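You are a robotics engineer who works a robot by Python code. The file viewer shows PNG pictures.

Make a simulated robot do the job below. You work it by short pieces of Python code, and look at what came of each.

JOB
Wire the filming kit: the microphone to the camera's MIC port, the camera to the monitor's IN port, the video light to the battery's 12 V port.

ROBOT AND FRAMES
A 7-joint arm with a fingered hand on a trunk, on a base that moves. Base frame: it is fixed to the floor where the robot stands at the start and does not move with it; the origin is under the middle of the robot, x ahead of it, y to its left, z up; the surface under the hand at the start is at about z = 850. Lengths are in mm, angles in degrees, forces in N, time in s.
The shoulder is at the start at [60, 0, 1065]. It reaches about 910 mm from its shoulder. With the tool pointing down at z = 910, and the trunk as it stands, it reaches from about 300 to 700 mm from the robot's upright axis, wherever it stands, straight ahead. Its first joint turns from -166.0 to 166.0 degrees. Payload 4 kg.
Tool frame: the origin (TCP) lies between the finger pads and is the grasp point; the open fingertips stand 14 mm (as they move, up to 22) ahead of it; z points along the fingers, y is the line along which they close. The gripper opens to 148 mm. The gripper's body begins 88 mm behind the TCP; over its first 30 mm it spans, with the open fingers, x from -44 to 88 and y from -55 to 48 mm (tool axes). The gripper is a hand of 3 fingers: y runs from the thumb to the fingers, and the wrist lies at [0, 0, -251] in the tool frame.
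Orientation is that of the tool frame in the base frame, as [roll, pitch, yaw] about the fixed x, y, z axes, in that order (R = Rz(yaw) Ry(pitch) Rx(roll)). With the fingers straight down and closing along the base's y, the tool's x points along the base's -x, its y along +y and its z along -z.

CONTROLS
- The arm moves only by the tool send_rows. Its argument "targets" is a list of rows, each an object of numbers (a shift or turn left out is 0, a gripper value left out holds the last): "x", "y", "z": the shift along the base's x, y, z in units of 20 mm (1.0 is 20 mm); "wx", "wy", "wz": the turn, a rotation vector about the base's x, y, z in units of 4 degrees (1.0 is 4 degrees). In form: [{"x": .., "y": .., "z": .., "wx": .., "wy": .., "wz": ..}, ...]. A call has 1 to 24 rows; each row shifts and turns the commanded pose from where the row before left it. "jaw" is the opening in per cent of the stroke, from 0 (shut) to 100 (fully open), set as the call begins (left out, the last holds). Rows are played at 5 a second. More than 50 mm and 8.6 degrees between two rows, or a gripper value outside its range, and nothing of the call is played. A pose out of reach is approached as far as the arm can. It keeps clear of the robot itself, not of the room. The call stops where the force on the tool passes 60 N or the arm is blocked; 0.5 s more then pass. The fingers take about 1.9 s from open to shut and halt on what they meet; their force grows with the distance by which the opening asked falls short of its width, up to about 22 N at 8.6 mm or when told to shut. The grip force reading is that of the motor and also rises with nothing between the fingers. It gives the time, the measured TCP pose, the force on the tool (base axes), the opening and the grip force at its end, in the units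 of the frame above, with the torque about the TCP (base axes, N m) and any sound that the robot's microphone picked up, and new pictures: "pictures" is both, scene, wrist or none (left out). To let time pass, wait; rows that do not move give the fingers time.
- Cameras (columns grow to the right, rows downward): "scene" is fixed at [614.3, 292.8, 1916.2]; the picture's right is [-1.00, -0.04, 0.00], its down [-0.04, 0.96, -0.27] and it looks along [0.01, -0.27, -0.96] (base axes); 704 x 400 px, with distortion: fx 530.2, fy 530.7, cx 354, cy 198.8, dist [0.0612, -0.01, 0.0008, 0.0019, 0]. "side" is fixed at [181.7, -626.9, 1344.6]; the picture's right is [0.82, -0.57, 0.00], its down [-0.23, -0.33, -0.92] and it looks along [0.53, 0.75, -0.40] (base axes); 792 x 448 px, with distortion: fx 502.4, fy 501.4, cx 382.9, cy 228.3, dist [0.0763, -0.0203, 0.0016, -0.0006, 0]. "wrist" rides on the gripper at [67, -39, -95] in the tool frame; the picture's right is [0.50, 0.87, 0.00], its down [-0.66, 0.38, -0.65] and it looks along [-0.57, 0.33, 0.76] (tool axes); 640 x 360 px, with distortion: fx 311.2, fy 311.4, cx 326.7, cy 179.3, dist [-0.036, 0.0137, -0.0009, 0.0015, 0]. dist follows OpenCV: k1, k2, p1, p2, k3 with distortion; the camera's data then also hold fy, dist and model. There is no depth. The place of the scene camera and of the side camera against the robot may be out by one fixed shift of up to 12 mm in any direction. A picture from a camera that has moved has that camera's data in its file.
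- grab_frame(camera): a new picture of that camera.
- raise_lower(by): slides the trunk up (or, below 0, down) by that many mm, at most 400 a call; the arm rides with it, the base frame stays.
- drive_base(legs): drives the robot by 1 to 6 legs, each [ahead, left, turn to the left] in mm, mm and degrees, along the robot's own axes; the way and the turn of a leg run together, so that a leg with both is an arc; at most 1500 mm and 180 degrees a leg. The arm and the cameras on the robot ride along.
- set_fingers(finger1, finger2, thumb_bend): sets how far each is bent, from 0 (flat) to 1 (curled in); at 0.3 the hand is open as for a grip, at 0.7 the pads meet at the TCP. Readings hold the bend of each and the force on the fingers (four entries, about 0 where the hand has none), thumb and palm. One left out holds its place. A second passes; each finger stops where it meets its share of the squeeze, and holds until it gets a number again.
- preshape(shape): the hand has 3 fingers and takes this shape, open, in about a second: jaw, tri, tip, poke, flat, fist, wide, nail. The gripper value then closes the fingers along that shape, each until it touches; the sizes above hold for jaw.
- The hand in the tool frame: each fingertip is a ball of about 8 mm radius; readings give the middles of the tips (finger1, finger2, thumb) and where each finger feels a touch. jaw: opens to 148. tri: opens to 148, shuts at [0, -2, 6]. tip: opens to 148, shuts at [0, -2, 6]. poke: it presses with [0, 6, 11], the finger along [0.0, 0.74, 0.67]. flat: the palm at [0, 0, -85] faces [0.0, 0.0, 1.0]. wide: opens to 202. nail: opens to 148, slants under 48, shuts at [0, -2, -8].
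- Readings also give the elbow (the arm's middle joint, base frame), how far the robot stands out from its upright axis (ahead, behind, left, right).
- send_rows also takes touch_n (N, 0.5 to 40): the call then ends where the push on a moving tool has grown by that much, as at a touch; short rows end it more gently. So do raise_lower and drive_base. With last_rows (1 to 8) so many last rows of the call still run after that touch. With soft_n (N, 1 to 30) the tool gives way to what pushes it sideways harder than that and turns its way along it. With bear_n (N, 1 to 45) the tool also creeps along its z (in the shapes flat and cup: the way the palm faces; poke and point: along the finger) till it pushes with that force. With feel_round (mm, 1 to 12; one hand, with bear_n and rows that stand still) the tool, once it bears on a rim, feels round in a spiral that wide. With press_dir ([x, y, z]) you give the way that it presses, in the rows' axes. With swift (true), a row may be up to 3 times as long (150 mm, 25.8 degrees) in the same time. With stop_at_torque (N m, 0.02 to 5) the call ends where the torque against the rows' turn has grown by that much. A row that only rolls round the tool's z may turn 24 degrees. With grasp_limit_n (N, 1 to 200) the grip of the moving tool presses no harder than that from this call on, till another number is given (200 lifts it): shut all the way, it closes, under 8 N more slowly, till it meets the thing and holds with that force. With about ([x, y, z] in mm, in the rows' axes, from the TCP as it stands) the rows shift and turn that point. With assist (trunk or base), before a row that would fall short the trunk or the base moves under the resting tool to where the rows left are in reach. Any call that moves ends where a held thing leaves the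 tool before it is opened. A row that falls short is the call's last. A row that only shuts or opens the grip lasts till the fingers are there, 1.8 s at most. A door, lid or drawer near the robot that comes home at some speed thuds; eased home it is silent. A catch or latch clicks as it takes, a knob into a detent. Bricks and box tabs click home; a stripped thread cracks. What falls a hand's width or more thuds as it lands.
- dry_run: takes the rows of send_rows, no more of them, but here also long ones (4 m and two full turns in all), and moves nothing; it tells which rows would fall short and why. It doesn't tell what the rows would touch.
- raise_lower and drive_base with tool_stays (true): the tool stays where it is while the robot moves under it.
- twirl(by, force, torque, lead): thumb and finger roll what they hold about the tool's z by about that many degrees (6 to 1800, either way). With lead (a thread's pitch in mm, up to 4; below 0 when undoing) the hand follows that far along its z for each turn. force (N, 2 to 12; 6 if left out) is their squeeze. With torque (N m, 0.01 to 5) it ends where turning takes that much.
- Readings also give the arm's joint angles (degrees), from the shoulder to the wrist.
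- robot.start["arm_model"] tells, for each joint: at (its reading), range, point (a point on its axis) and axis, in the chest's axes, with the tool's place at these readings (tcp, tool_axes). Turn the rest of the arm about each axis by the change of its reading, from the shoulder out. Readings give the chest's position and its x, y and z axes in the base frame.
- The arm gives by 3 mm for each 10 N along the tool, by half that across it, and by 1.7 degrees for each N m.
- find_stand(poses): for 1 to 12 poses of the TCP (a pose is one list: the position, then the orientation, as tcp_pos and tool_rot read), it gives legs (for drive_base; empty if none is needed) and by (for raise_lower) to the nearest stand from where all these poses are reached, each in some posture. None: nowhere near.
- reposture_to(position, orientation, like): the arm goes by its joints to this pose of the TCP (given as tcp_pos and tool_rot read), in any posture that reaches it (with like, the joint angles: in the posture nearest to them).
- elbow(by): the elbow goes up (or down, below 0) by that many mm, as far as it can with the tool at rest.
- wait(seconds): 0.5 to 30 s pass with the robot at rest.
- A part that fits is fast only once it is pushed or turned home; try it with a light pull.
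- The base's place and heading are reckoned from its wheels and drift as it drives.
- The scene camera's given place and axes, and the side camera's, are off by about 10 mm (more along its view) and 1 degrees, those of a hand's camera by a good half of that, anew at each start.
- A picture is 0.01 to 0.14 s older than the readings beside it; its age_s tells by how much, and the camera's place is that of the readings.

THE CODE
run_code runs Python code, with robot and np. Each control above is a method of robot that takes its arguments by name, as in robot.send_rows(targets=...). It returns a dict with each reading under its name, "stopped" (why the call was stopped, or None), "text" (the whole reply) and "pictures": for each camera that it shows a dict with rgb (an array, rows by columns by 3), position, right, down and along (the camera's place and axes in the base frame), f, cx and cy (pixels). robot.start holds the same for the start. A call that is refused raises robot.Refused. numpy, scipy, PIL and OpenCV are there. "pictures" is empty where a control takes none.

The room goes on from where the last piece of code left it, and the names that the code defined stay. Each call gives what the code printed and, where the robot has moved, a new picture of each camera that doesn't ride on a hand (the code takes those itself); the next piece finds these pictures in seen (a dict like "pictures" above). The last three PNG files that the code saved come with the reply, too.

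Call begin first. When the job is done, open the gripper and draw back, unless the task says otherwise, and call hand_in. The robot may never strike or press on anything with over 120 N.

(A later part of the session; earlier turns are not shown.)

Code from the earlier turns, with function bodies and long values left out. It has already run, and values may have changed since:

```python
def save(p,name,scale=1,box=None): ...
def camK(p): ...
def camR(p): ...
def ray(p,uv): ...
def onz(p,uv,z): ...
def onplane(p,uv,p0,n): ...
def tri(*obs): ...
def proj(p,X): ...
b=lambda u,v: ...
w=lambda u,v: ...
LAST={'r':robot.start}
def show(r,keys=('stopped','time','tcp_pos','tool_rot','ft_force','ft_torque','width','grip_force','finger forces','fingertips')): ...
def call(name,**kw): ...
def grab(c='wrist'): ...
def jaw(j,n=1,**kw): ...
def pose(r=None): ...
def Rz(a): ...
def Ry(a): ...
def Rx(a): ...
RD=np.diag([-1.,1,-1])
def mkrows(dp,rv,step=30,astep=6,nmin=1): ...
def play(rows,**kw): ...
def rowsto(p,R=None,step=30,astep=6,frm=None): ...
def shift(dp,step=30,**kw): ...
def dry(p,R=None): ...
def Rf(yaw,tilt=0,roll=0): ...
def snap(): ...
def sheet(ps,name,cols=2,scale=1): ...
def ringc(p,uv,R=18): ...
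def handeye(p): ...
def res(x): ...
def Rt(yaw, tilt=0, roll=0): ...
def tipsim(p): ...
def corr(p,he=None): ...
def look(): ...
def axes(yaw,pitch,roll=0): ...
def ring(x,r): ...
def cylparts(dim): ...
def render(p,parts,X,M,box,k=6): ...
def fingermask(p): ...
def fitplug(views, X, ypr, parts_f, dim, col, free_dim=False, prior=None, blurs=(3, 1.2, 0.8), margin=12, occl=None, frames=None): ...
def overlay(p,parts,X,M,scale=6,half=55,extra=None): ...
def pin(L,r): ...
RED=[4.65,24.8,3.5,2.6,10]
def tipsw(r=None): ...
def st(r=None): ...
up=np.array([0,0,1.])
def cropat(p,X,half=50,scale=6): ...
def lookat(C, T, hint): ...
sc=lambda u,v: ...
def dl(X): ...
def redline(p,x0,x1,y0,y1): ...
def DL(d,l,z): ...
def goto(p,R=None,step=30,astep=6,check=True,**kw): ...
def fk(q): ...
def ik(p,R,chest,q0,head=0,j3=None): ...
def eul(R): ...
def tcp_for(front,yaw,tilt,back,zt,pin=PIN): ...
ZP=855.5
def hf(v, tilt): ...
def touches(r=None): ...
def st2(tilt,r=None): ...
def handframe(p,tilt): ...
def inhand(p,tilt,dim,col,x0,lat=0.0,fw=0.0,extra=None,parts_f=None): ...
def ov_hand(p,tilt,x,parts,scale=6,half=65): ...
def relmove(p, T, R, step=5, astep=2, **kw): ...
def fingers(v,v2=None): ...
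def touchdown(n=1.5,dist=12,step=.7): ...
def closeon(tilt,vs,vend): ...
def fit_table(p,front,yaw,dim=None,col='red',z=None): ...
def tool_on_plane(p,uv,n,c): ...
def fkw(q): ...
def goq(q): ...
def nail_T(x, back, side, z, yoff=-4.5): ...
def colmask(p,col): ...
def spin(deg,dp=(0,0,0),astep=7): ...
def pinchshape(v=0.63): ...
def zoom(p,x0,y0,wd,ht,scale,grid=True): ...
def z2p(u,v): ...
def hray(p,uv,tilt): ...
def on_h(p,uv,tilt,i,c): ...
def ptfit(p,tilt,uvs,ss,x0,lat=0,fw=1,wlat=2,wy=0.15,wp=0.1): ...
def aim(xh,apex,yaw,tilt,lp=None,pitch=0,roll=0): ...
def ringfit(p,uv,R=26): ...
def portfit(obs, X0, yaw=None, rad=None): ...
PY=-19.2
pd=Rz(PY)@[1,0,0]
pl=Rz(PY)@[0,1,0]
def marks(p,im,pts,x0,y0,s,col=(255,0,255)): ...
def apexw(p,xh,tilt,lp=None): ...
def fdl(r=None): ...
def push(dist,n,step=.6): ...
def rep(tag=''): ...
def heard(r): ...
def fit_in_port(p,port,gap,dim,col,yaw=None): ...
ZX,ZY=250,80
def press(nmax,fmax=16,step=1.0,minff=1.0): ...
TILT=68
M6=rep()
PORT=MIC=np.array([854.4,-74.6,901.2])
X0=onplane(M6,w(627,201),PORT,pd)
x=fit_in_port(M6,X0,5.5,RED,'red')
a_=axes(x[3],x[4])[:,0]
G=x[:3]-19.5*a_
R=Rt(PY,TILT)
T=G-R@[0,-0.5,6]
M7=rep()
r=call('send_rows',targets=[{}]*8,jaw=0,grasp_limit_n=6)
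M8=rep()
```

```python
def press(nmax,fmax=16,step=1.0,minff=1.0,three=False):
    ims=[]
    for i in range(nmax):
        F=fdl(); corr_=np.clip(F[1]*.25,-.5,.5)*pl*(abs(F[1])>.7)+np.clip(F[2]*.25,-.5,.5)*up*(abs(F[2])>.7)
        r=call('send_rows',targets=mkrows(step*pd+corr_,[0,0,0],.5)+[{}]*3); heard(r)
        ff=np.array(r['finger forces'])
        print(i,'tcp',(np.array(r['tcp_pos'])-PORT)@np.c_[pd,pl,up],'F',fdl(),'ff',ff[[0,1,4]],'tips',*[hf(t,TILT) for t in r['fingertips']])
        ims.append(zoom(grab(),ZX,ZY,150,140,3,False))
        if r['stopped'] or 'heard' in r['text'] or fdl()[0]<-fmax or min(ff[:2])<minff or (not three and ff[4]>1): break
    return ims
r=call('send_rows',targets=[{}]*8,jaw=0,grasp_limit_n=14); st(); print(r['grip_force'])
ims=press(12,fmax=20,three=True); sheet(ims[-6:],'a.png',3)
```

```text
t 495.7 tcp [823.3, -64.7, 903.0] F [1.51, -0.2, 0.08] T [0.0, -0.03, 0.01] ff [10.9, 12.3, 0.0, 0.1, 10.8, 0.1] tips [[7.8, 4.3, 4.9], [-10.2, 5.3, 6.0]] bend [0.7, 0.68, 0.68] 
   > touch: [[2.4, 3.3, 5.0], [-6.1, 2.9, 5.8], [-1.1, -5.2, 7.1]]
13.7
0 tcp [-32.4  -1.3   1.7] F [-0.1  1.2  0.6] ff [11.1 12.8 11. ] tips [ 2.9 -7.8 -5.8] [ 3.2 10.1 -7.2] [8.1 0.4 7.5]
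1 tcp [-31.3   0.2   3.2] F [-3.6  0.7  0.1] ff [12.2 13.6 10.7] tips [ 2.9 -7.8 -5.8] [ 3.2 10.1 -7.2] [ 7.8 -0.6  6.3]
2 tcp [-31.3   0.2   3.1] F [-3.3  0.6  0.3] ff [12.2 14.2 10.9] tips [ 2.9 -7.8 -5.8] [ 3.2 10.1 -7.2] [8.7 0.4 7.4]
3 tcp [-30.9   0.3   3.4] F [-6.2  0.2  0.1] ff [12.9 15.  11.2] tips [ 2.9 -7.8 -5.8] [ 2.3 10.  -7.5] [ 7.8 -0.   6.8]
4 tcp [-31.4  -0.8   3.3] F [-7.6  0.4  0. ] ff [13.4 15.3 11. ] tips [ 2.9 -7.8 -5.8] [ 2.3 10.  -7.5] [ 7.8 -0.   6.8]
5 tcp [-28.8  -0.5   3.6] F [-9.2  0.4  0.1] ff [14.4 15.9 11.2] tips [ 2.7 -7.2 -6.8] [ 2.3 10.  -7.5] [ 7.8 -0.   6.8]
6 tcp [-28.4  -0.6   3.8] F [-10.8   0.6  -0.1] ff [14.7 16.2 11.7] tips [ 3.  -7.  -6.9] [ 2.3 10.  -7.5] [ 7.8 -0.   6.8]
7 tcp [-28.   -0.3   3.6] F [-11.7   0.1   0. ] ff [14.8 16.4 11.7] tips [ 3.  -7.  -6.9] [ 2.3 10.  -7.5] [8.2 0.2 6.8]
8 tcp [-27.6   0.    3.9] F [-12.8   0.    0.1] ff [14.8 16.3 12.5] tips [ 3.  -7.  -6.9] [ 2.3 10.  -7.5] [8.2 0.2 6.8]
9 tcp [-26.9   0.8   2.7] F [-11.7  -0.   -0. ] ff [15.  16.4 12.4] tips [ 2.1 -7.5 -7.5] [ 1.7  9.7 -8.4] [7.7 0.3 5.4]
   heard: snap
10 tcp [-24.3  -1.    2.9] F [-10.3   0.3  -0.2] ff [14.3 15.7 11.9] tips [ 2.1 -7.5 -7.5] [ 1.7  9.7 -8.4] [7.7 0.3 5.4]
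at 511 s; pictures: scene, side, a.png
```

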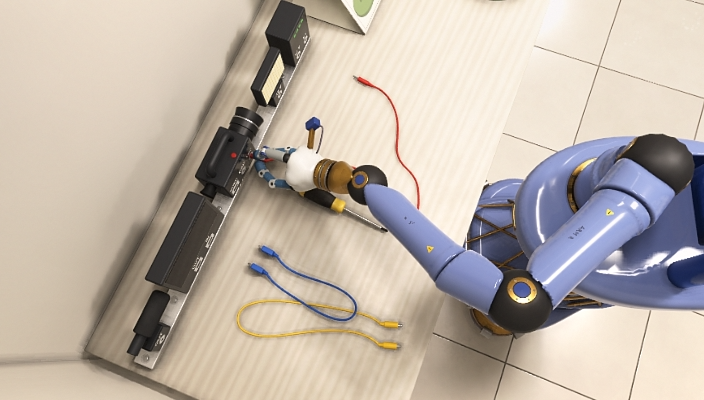

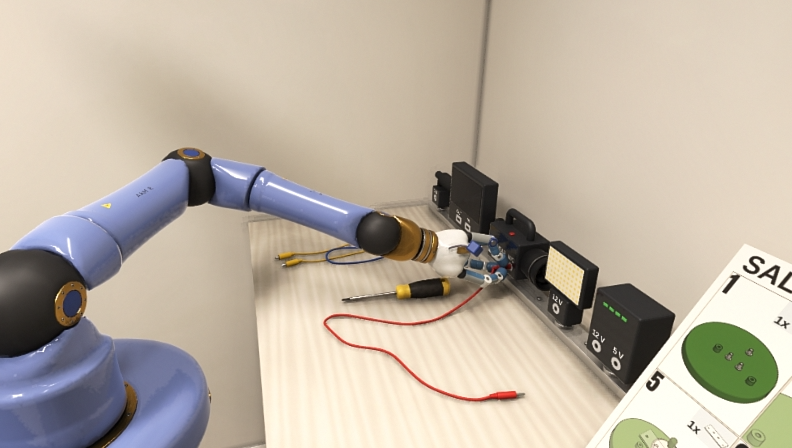

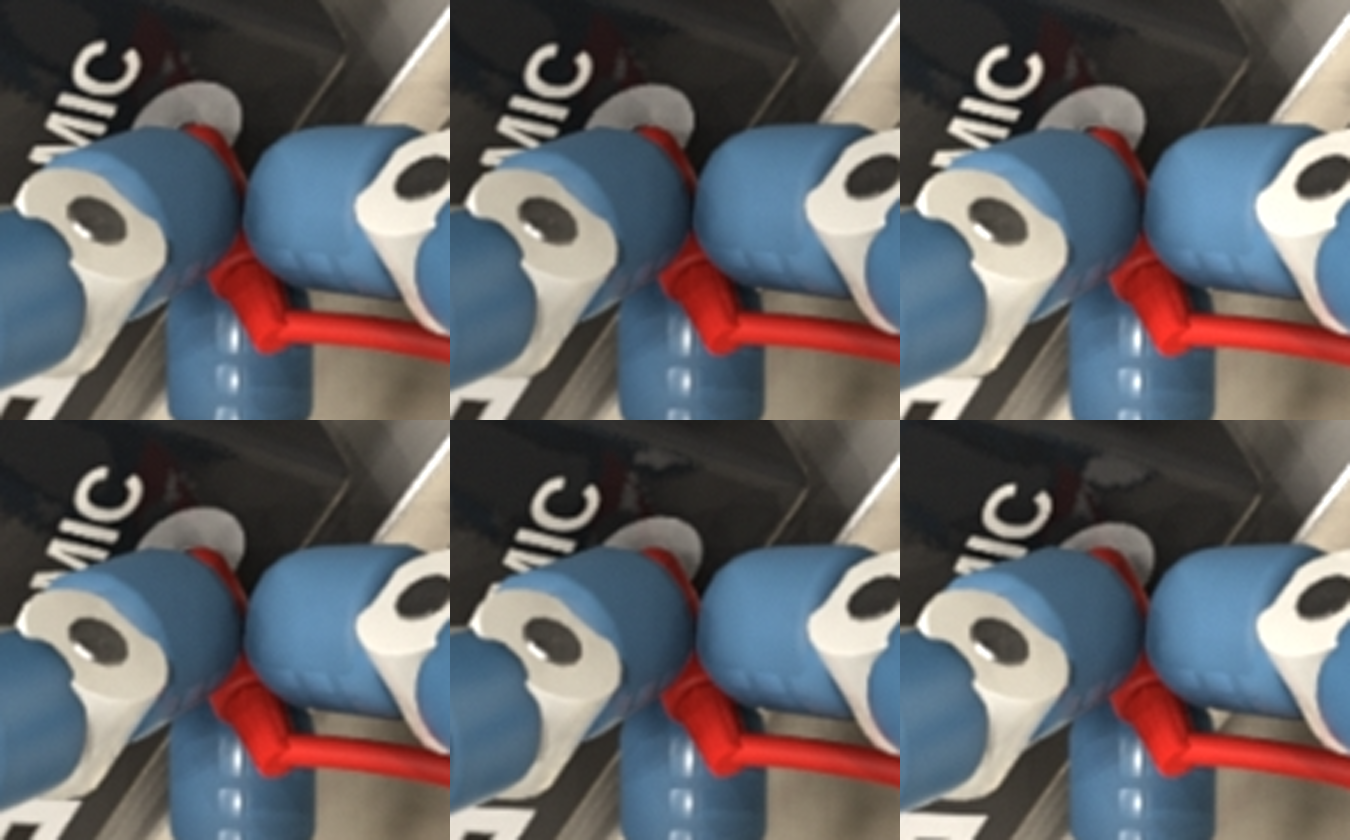

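```python
ims=press(5,fmax=15,three=True)
def unload_and_tug(pull=3):
    for i in range(14):
        r=call('send_rows',targets=mkrows(-0.8*pd,[0,0,0],.4)+[{}]*3); heard(r); F=fdl()
        if F[0]>pull: break
    print('tug',i,(np.array(r['tcp_pos'])-PORT)@np.c_[pd,pl,up],F)
    r=call('send_rows',targets=mkrows(0.35*F[0]*pd,[0,0,0],.4)+[{}]*3); print('rest',fdl())
unload_and_tug()
r=jaw(22,n=3); rep()
r=shift(-20*pd+10*up,step=3); M9=rep()
save(zoom(M9,230,50,190,170,5),'a.png'); save(grab('side'),'b.png',8,(450,220,560,300))
```

```text
0 tcp [-23.9  -1.    3. ] F [-12.4   0.9   0. ] ff [14.2 16.6 11.8] tips [ 2.5 -7.1 -7.1] [ 1.7  9.7 -8.4] [7.7 0.3 5.4]
1 tcp [-24.5   0.1   2.5] F [-13.8  -0.2   0.4] ff [14.8 16.5 12.5] tips [ 2.5 -7.1 -7.1] [ 1.7  9.7 -8.4] [6.6 0.4 5.5]
2 tcp [-24.3  -0.1   2.6] F [-15.1   0.8   0.2] ff [14.7 17.  12.3] tips [ 2.5 -7.1 -7.1] [ 1.7  9.7 -8.4] [6.6 0.4 5.5]
tug 10 [-26.2  -0.4   2.5] [ 5.3  0.9 -0.1]
rest [0.3 0.7 0.5]
 tcp [-25.5  -1.5   2.4] F [ 0.2  0.1 -0.1] ff [0.1, 0.0] tips [  0.8 -20.9 -13.3] [  0.6  21.  -13.3]
 tcp [-46.4  -1.6  11.6] F [-0.  -0.   0.2] ff [0.0, 0.0] tips [  0.8 -20.9 -13.3] [  0.6  21.  -13.3]
at 541 s; pictures: scene, side, a.png, b.png
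```

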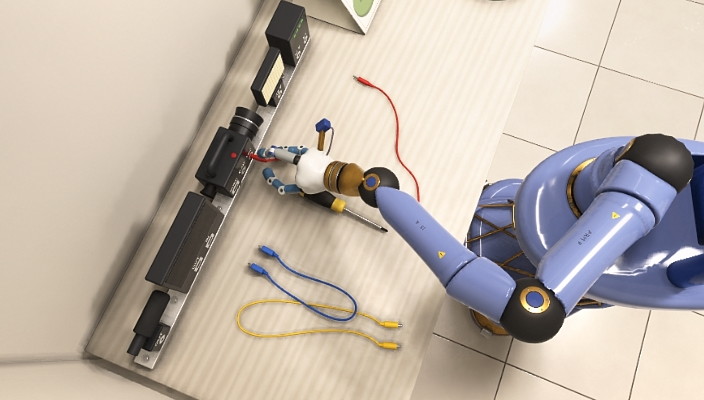

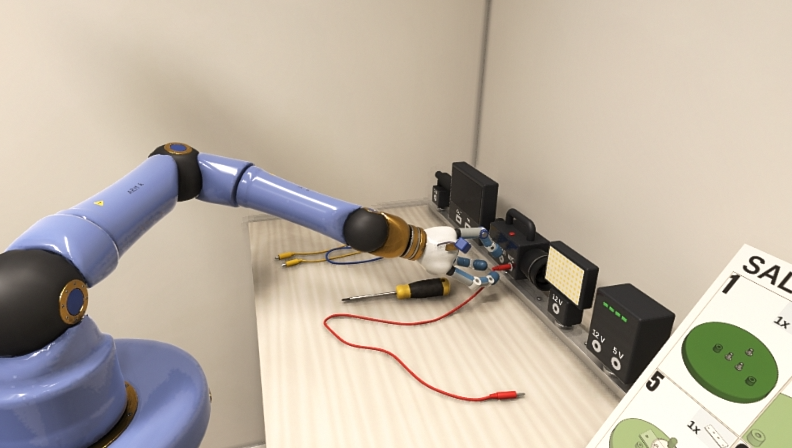

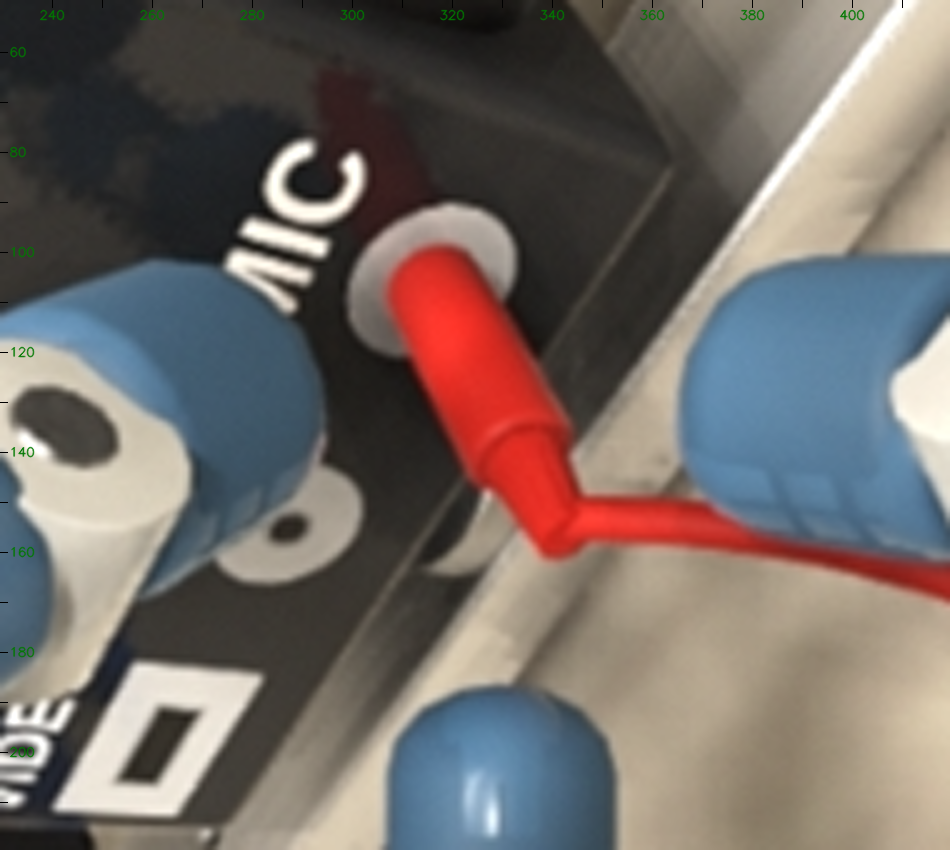

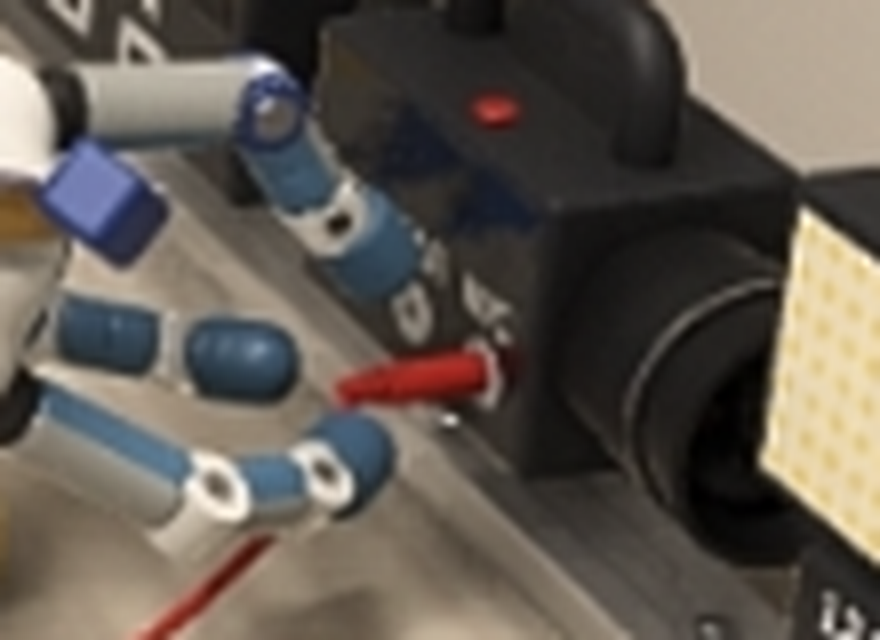

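```python
r=shift(-25*pd+40*up,step=6)
r=jaw(45,n=1)
r=goto(PORT-55*pd+75*up-15*pl,Rt(PY,25),step=8,astep=3); print(r['joint angles'])
r=goto(PORT-35*pd+45*up-5*pl,Rt(PY,25),step=6,touch_n=3); M9=rep()
save(zoom(M9,230,50,190,170,5),'a.png'); save(M9,'b.png',2)
```

```text
[16.1, 42.8, 26.4, 70.7, -34.9, 49.6, -141.9]
STOPPED stopped in row 7: the force on the tool changed by as much as was asked; the commanded pose now lies on the row's line, as far along as the tool got
off by [-1.9  0.9  3.6]
 tcp [-36.4  -5.7  47.6] F [-0.5 -0.1  0.4] ff [0.1, 0.0] tips [ -2.2 -36.3 -21.5] [ -1.9  36.5 -20.8]
at 550 s; pictures: scene, side, a.png, b.png
```

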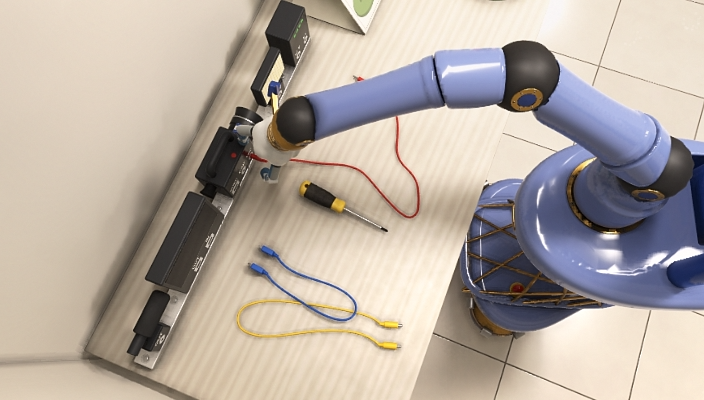

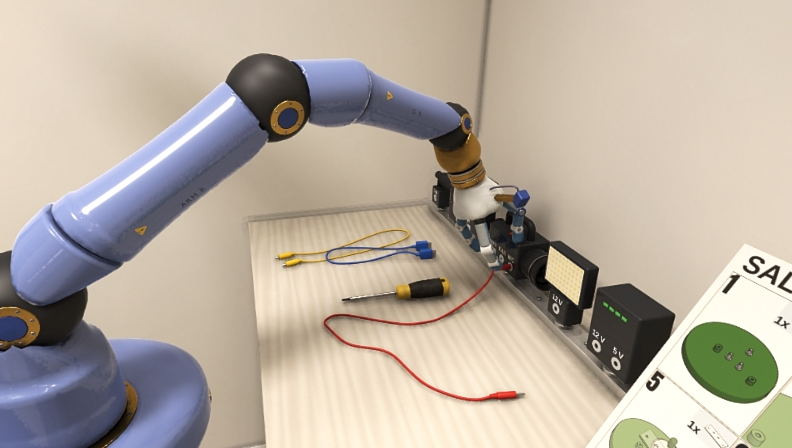

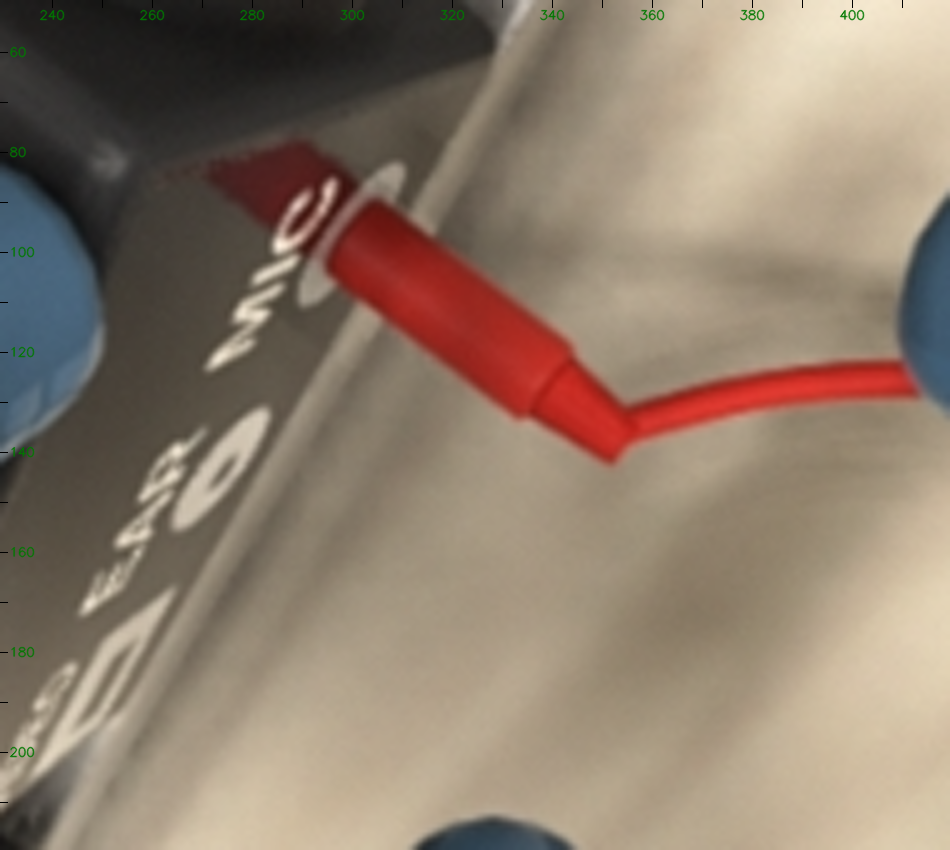

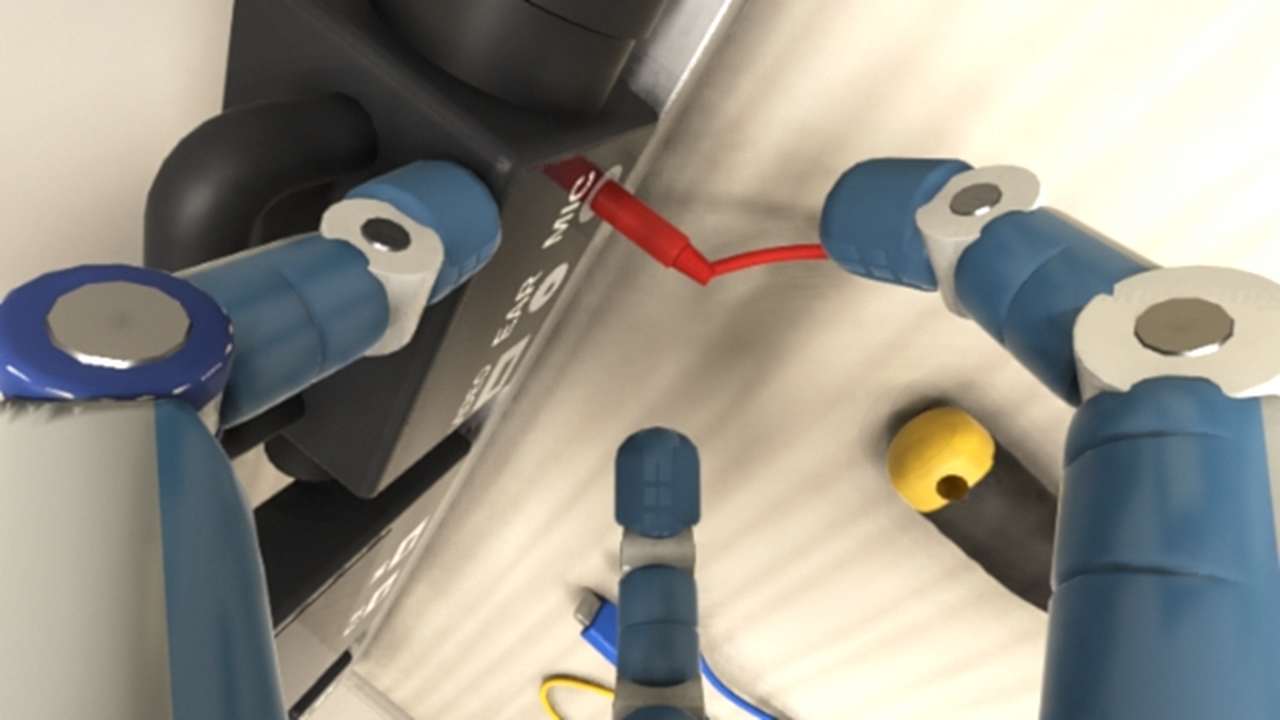

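```python
r=shift(-25*pd+25*up,step=5); r=goto(DL(690,100,1020),Rt(-70,10),step=20)
r=call('preshape',shape='nail'); r=jaw(22)
S=grab('scene'); D=grab('side')
f=tri((S,(357,78.5)),(D,(517,395.5)))[0]; e=tri((S,(372,86)),(D,(492,396)))[0]; print(f,e); yb=np.degrees(np.arctan2(*(f-e)[1::-1])); print(yb)
xb=np.r_[f[0]+5,f[1]+3,ZP,yb,0]
T,R=nail_T(xb,12.4,-1,960); r=goto(T,R,step=20); T[2]=900; r=goto(T,R,step=12); r=call('wait',seconds=.5); print(r['joint angles'])
C2=look(); save(C2,'a.png',2)
```

```text
[ 636.6 -280.8  858.6] [ 604.3 -263.6  860.9]
-28.105657986366555
[31.6, 42.5, 9.0, 77.5, -7.0, 60.5, -83.2]
at 562 s; pictures: scene, side, a.png
```

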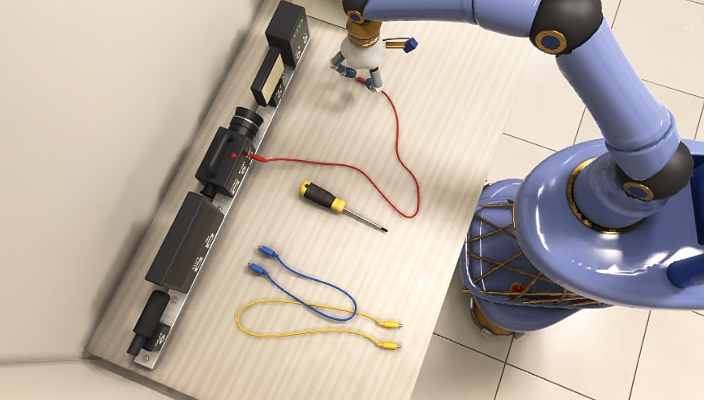

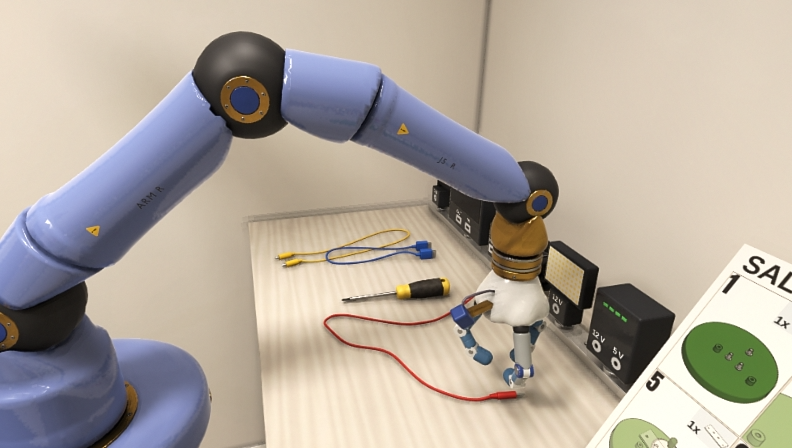

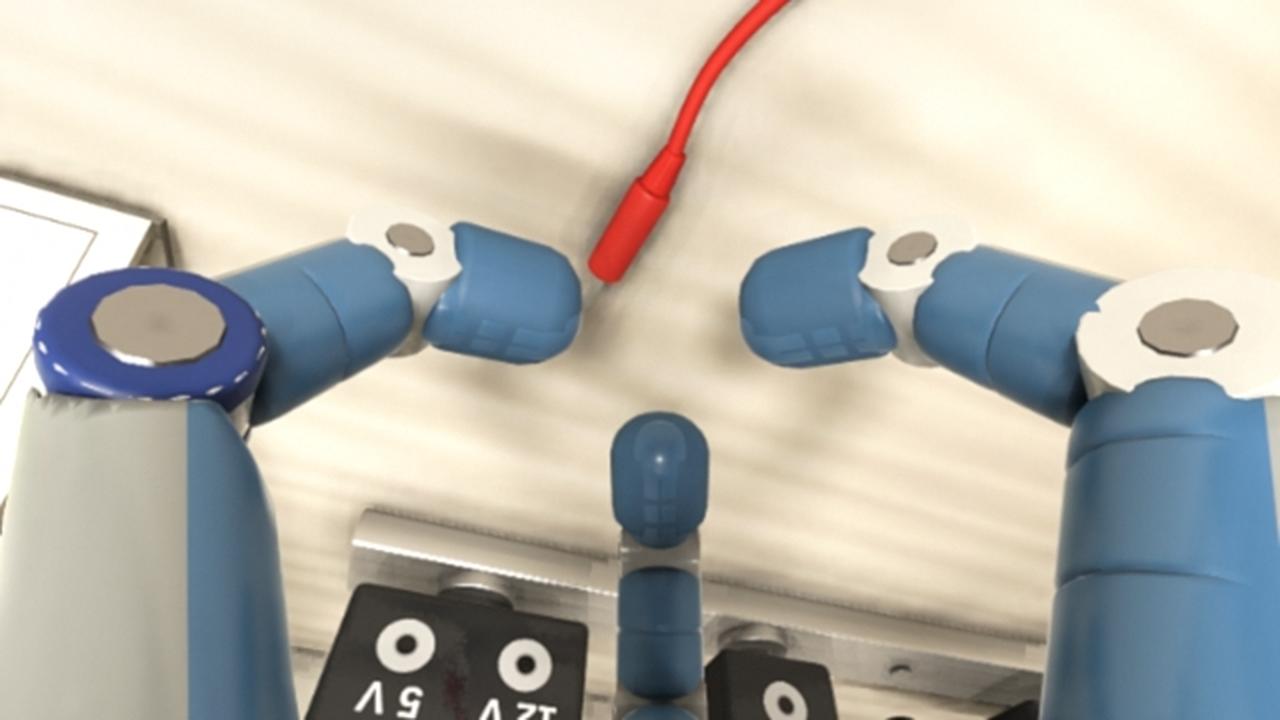

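```python
def nailpick(x,dim,col,side,back,lim=6,z=None,yoff=-4.5):
    T,R=nail_T(x,back,side,876,yoff); r=goto(T,R,step=8,astep=3); r=call('wait',seconds=.5); p=look()
    x=fit_table(p,x,x[3],dim,col,z); print('plug',x)
    ima=overlay(p,cylparts(dim),x[:3],axes(*x[3:5]),3,110)
    T,R=nail_T(x,back,side,857,yoff); r=relmove(p,T,R)
    r=touchdown(3,14,.8); st()
    r=call('send_rows',targets=[{}]*10,jaw=0,grasp_limit_n=lim,bear_n=3); st()
    r=shift([0,0,16],step=8); r=call('wait',seconds=1); st(); print(r['fingertips'],r['width'],r['grip_force'])
    q=look(); sheet([ima,cropat(q,q['tcpc'],110,3)],'a.png')
def fit2(p,uf,ue,dim=None,col='red',z=None):
    z=z or ZP; f=onz(p,uf,z); e=onz(p,ue,z); return fit_table(p,f,np.degrees(np.arctan2(*(f-e)[1::-1])),dim,col,z)
xb=fit2(C2,w(604,270),w(675,152)); print(xb)
nailpick(xb,RED,'red',-1,13,lim=7)
```

```text
[ 642.  -282.   855.7  -27.7    0.8]
plug [ 641.8 -281.8  855.7  -27.9    1. ]
t 568.1 tcp [632.2, -269.7, 850.7] F [1.1, -0.4, 1.0] T [0.0, -0.01, 0.04] ff [0.1, 0.2, 0.1, 0.1, 0.8, 0.0] tips [[20.6, 11.8, -8.0], [-20.9, 12.2, -7.8]] bend [0.66, 0.66, 0.55] stopped in row 12: the force on the tool changed by as much as was asked; the commanded pose now lies on the row's line, as far along as the tool got
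   > touch: [-, -, [0.3, -23.5, -0.3]]
t 570.6 tcp [632.2, -271.9, 848.1] F [-0.18, 0.06, 2.44] T [-0.06, 0.01, 0.0] ff [4.1, 2.8, 0.0, 0.0, 6.9, 0.0] tips [[9.5, 7.0, -8.5], [-9.1, 6.0, -10.0]] bend [0.73, 0.74, 0.59] 
   > touch: [[7.7, 1.1, -6.6], [-6.9, -1.6, -7.0], [-0.3, -10.0, -5.4]]
t 572.4 tcp [635.0, -271.4, 863.3] F [-0.24, -0.03, 0.02] T [0.03, 0.01, 0.0] ff [3.5, 2.1, 0.0, 0.0, 5.0, 0.0] tips [[9.5, 7.0, -8.5], [-8.9, 5.6, -9.2]] bend [0.73, 0.73, 0.59] 
   > touch: [[8.9, 1.7, -6.1], [-8.8, -1.4, -7.1], [0.2, -9.0, -6.8]]
[[9.5, 7.0, -8.5], [-8.9, 5.6, -9.2], [-0.6, -15.2, -8.9]] 12.2 4.4
crop origin 218 62 scale 3
at 572 s; pictures: scene, side, a.png
```

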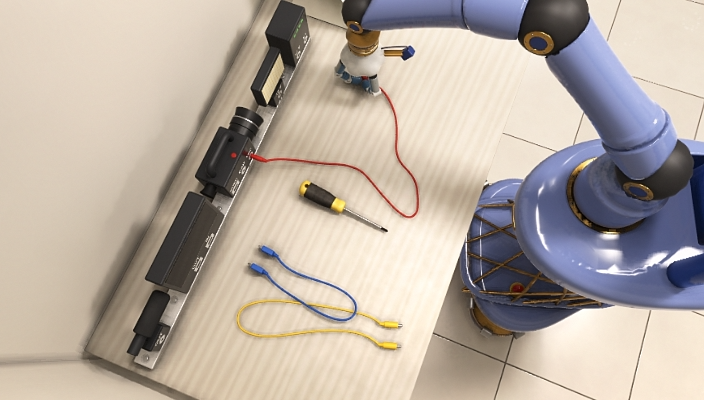

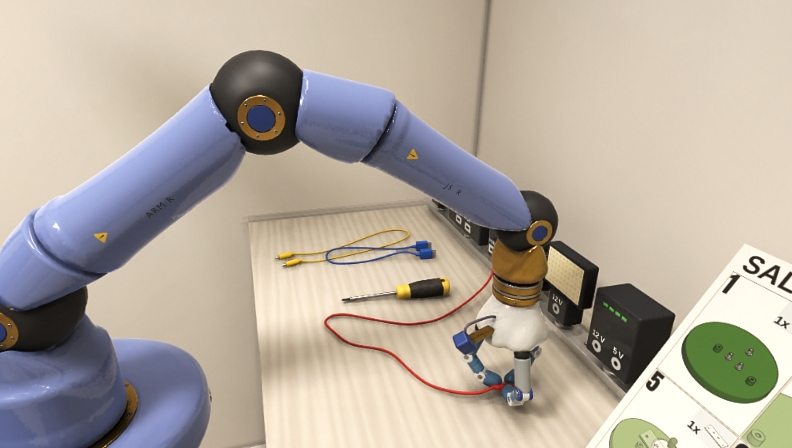

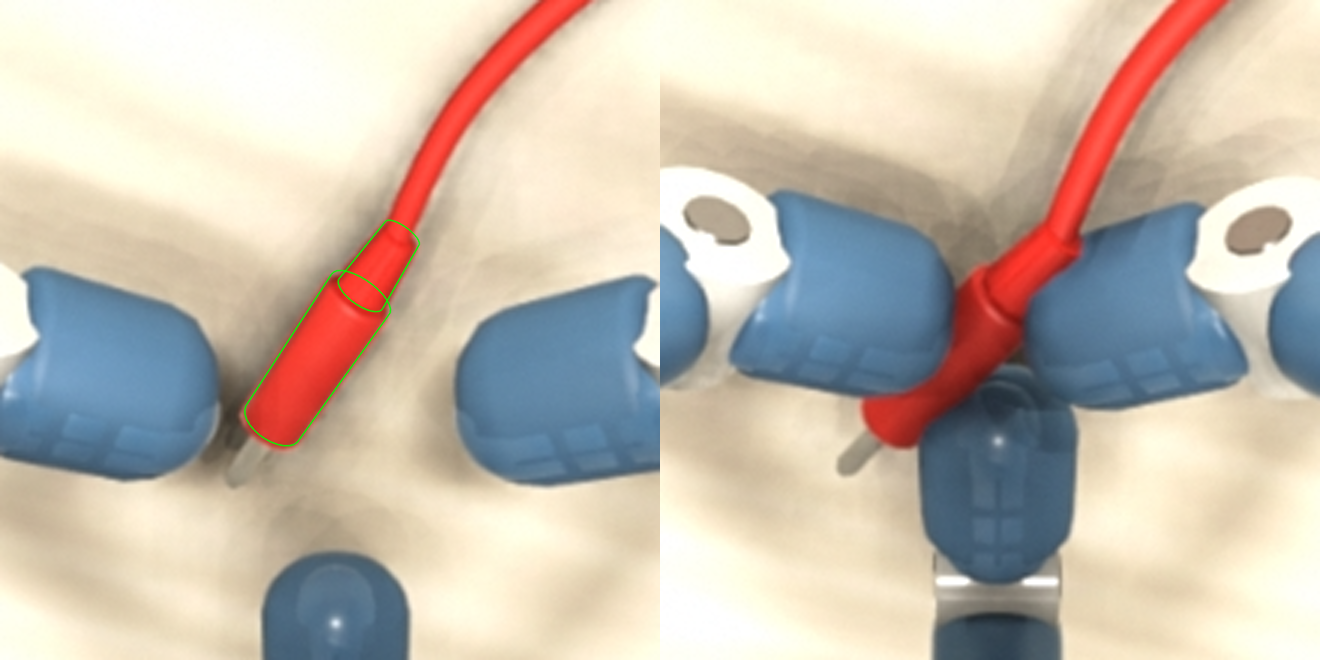

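```python
def Rn(yaw,tilt=0): return Rz(yaw)@Ry(-tilt)@RD
r=goto(DL(700,-30,1050),Rn(-25,10),step=10,astep=2); st(); Sa=grab('side')
r=goto(DL(730,0,1230),Rn(-22,35),step=10,astep=2); st(); print(r['joint angles'])
C3=look(); sheet([Sa['rgb'][88:,76:716],C3],'a.png')
```

```text
t 576.7 tcp [648.9, -261.8, 1050.2] F [0.0, 0.3, 0.1] T [0.02, -0.01, -0.04] ff [3.1, 2.1, 0.0, 0.1, 4.8, 0.1] tips [[11.5, 5.4, -8.5], [-10.1, 5.6, -9.7]] bend [0.73, 0.73, 0.59] 
   > touch: [[9.1, 1.1, -6.9], [-9.4, -0.8, -6.3], [0.0, -9.4, -7.1]]
t 580.8 tcp [688.1, -242.1, 1230.7] F [0.4, 0.2, 0.2] T [-0.03, 0.01, 0.01] ff [3.0, 2.2, 0.0, 0.0, 4.7, 0.0] tips [[11.5, 5.4, -8.5], [-10.1, 5.6, -9.7]] bend [0.73, 0.73, 0.59] 
   > touch: [[9.1, 0.3, -6.4], [-8.9, 0.5, -6.4], [-0.3, -9.4, -7.2]]
[30.6, 17.1, 12.8, 67.3, -5.6, 60.9, -86.2]
at 581 s; pictures: scene, side, a.png
```

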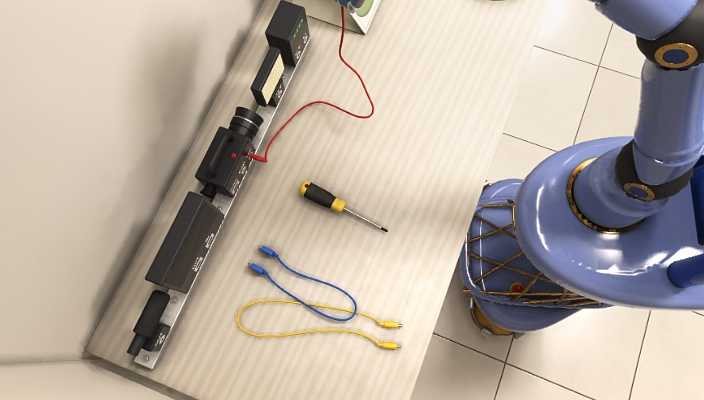

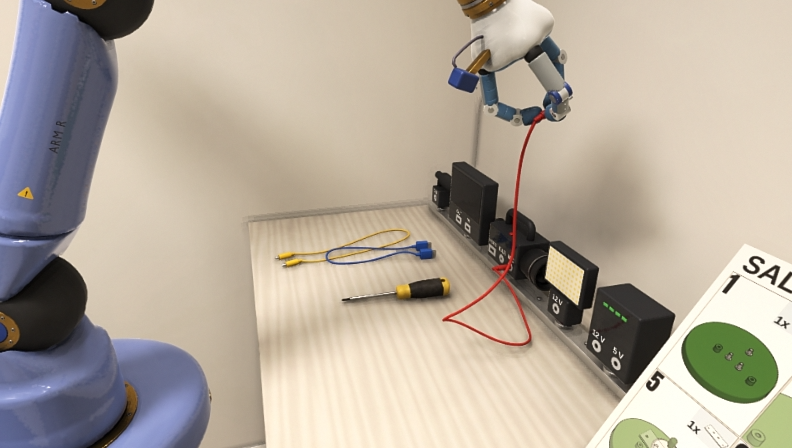

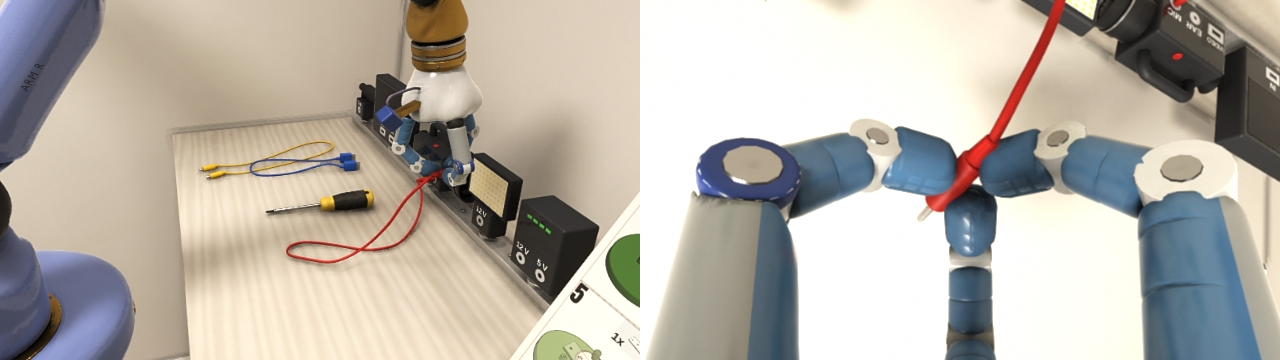

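```python
r=call('raise_lower',by=85); st()
r=goto(DL(740,90,1400),Rn(-20,50),step=8,astep=2); st(); Sa=grab('side')
r=goto(DL(750,260,1410),step=8); st(); print(r['joint angles'])
save(Sa,'a.png')
```

```text
t 582.8 tcp [687.5, -243.4, 1315.0] F [0.3, 0.5, -0.5] T [0.01, -0.01, 0.03] ff [2.7, 2.5, 0.1, 0.0, 4.9, 0.1] tips [[10.1, 6.2, -8.9], [-9.3, 5.3, -9.2]] bend [0.73, 0.73, 0.59] 
   > touch: [[8.9, -0.6, -6.0], [-8.7, -0.5, -5.6], [-1.1, -9.2, -6.7]]
t 586.5 tcp [728.4, -160.0, 1400.2] F [0.1, 0.4, 0.0] T [-0.01, 0.03, 0.0] ff [3.0, 2.0, 0.0, 0.1, 4.6, 0.0] tips [[10.1, 6.2, -8.9], [-10.7, 5.6, -8.6]] bend [0.73, 0.73, 0.59] 
   > touch: [[8.7, 1.6, -6.8], [-8.9, -0.6, -6.1], [-0.1, -8.9, -6.6]]
t 591.4 tcp [794.7, -6.2, 1409.2] F [0.3, 0.1, -1.1] T [-0.03, -0.01, 0.01] ff [2.6, 2.1, 0.0, 0.0, 4.3, 0.0] tips [[10.1, 6.2, -8.9], [-10.8, 5.9, -8.5]] bend [0.73, 0.73, 0.59] 
   > touch: [[8.9, 0.2, -6.4], [-8.8, -1.0, -5.7], [-1.7, -8.0, -7.6]]
[-5.7, 31.8, 11.8, 34.6, -33.4, 71.3, -58.1]
at 591 s; pictures: scene, side, a.png
```

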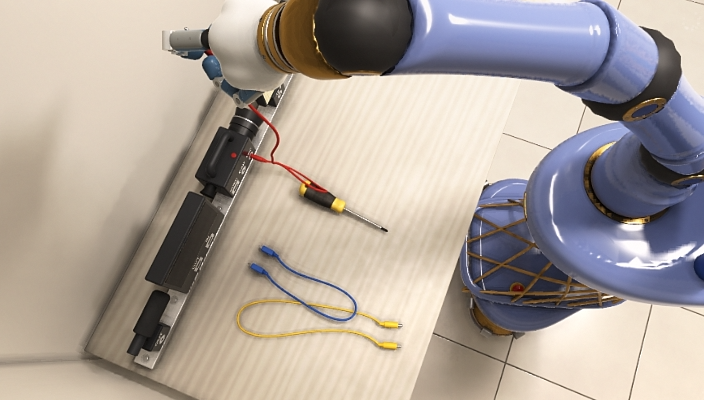

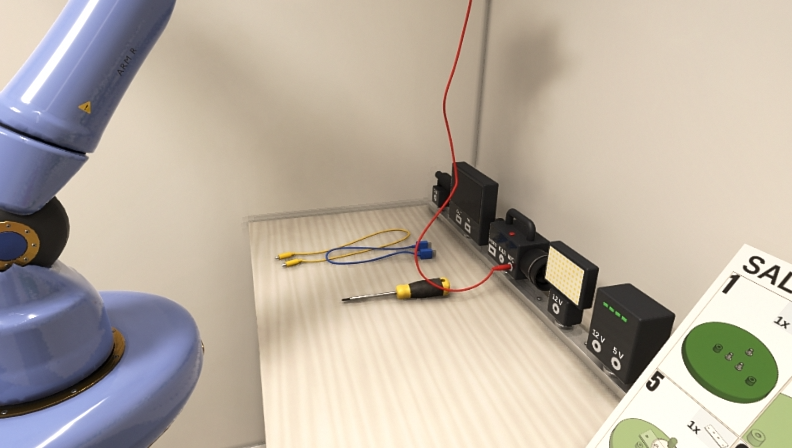

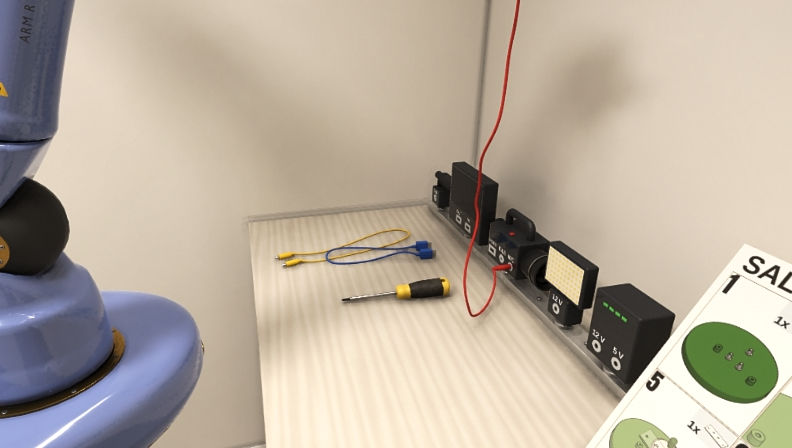

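```python
print(LAST['r']['robot x, y, heading'],LAST['r']['stands out'])
r=call('drive_base',legs=[[43,123,0]]); st(); Sa=grab('side')
r=call('drive_base',legs=[[43,123,0]]); st(); print(r['robot x, y, heading'],dl(np.array(r['tcp_pos'])))
save(Sa,'a.png')
```

```text
[77.7, -26.1, 0.1] [744.0, 332.0, 324.0, 293.0]
t 593.1 tcp [837.9, 118.5, 1407.3] F [0.7, -0.3, -0.5] T [0.01, -0.02, -0.01] ff [2.7, 2.2, 0.0, 0.0, 4.2, 0.0] tips [[10.1, 6.2, -8.9], [-10.8, 5.9, -8.5]] bend [0.73, 0.73, 0.59] 
   > touch: [[9.0, -0.3, -6.9], [-9.4, -1.4, -5.2], [-1.1, -9.3, -6.9]]
t 594.9 tcp [880.2, 243.1, 1408.4] F [-0.2, 0.6, 0.4] T [-0.02, 0.01, -0.01] ff [2.5, 2.1, 0.0, 0.0, 4.3, 0.0] tips [[10.1, 6.2, -8.9], [-10.8, 5.9, -8.5]] bend [0.73, 0.73, 0.59] 
   > touch: [[9.1, 0.4, -6.8], [-8.9, -1.5, -5.8], [-0.9, -9.5, -6.7]]
[159.0, 220.0, 0.0] [ 748.6  523.  1408.4]
at 595 s; pictures: scene, side, a.png
```

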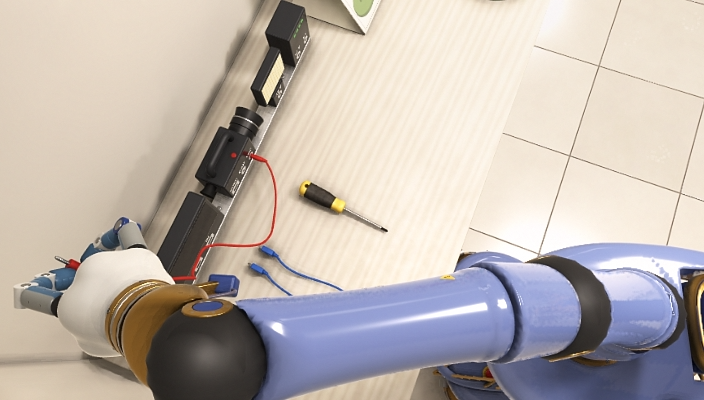

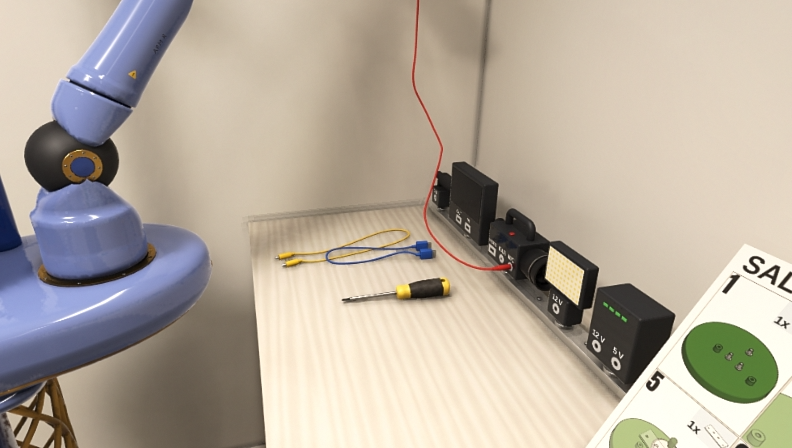

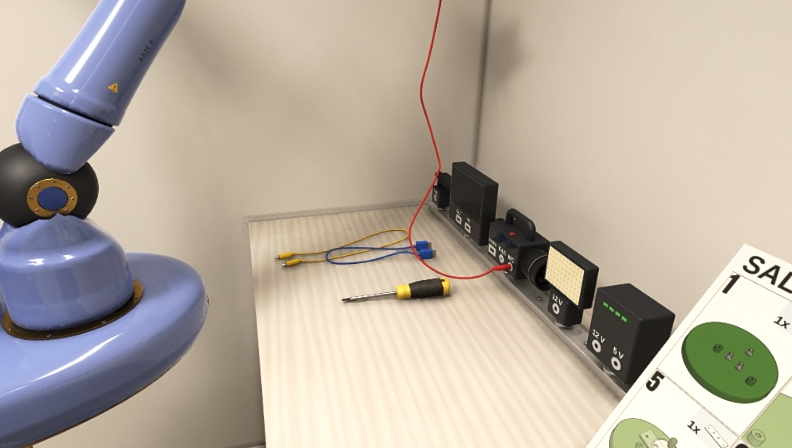

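```python
r=goto(DL(755,535,1250),Rn(-20,35),step=8,astep=2); st(); Sa=grab('side'); C3=look()
r=call('raise_lower',by=-85); 
r=goto(DL(720,545,1080),Rn(-20,20),step=8,astep=2); st(); print(r['joint angles'],dl(np.array(r['elbow']))); C4=look()
sheet([C3,C4],'a.png',1,1.8)
```

```text
t 601.1 tcp [888.8, 252.7, 1250.7] F [0.2, -0.4, 0.4] T [0.0, 0.01, -0.02] ff [2.7, 2.6, 0.1, 0.0, 4.7, 0.0] tips [[10.6, 6.1, -9.4], [-10.4, 4.8, -8.5]] bend [0.73, 0.73, 0.59] 
   > touch: [[8.8, -0.3, -5.2], [-8.6, -0.6, -4.8], [-1.2, -9.3, -7.0]]
t 605.5 tcp [861.4, 271.8, 1078.9] F [0.5, 0.5, 0.6] T [0.02, -0.03, -0.02] ff [2.4, 3.0, 0.1, 0.0, 5.0, 0.0] tips [[10.6, 6.1, -9.4], [-9.7, 6.1, -9.3]] bend [0.73, 0.73, 0.6] 
   > touch: [[9.2, 0.0, -5.3], [-9.3, -0.8, -5.6], [-0.3, -9.4, -6.2]]
[-0.3, 39.8, 16.0, 53.3, -21.8, 71.2, -54.5] [ 358.2  375.2 1288.9]
at 606 s; pictures: scene, side, a.png
```

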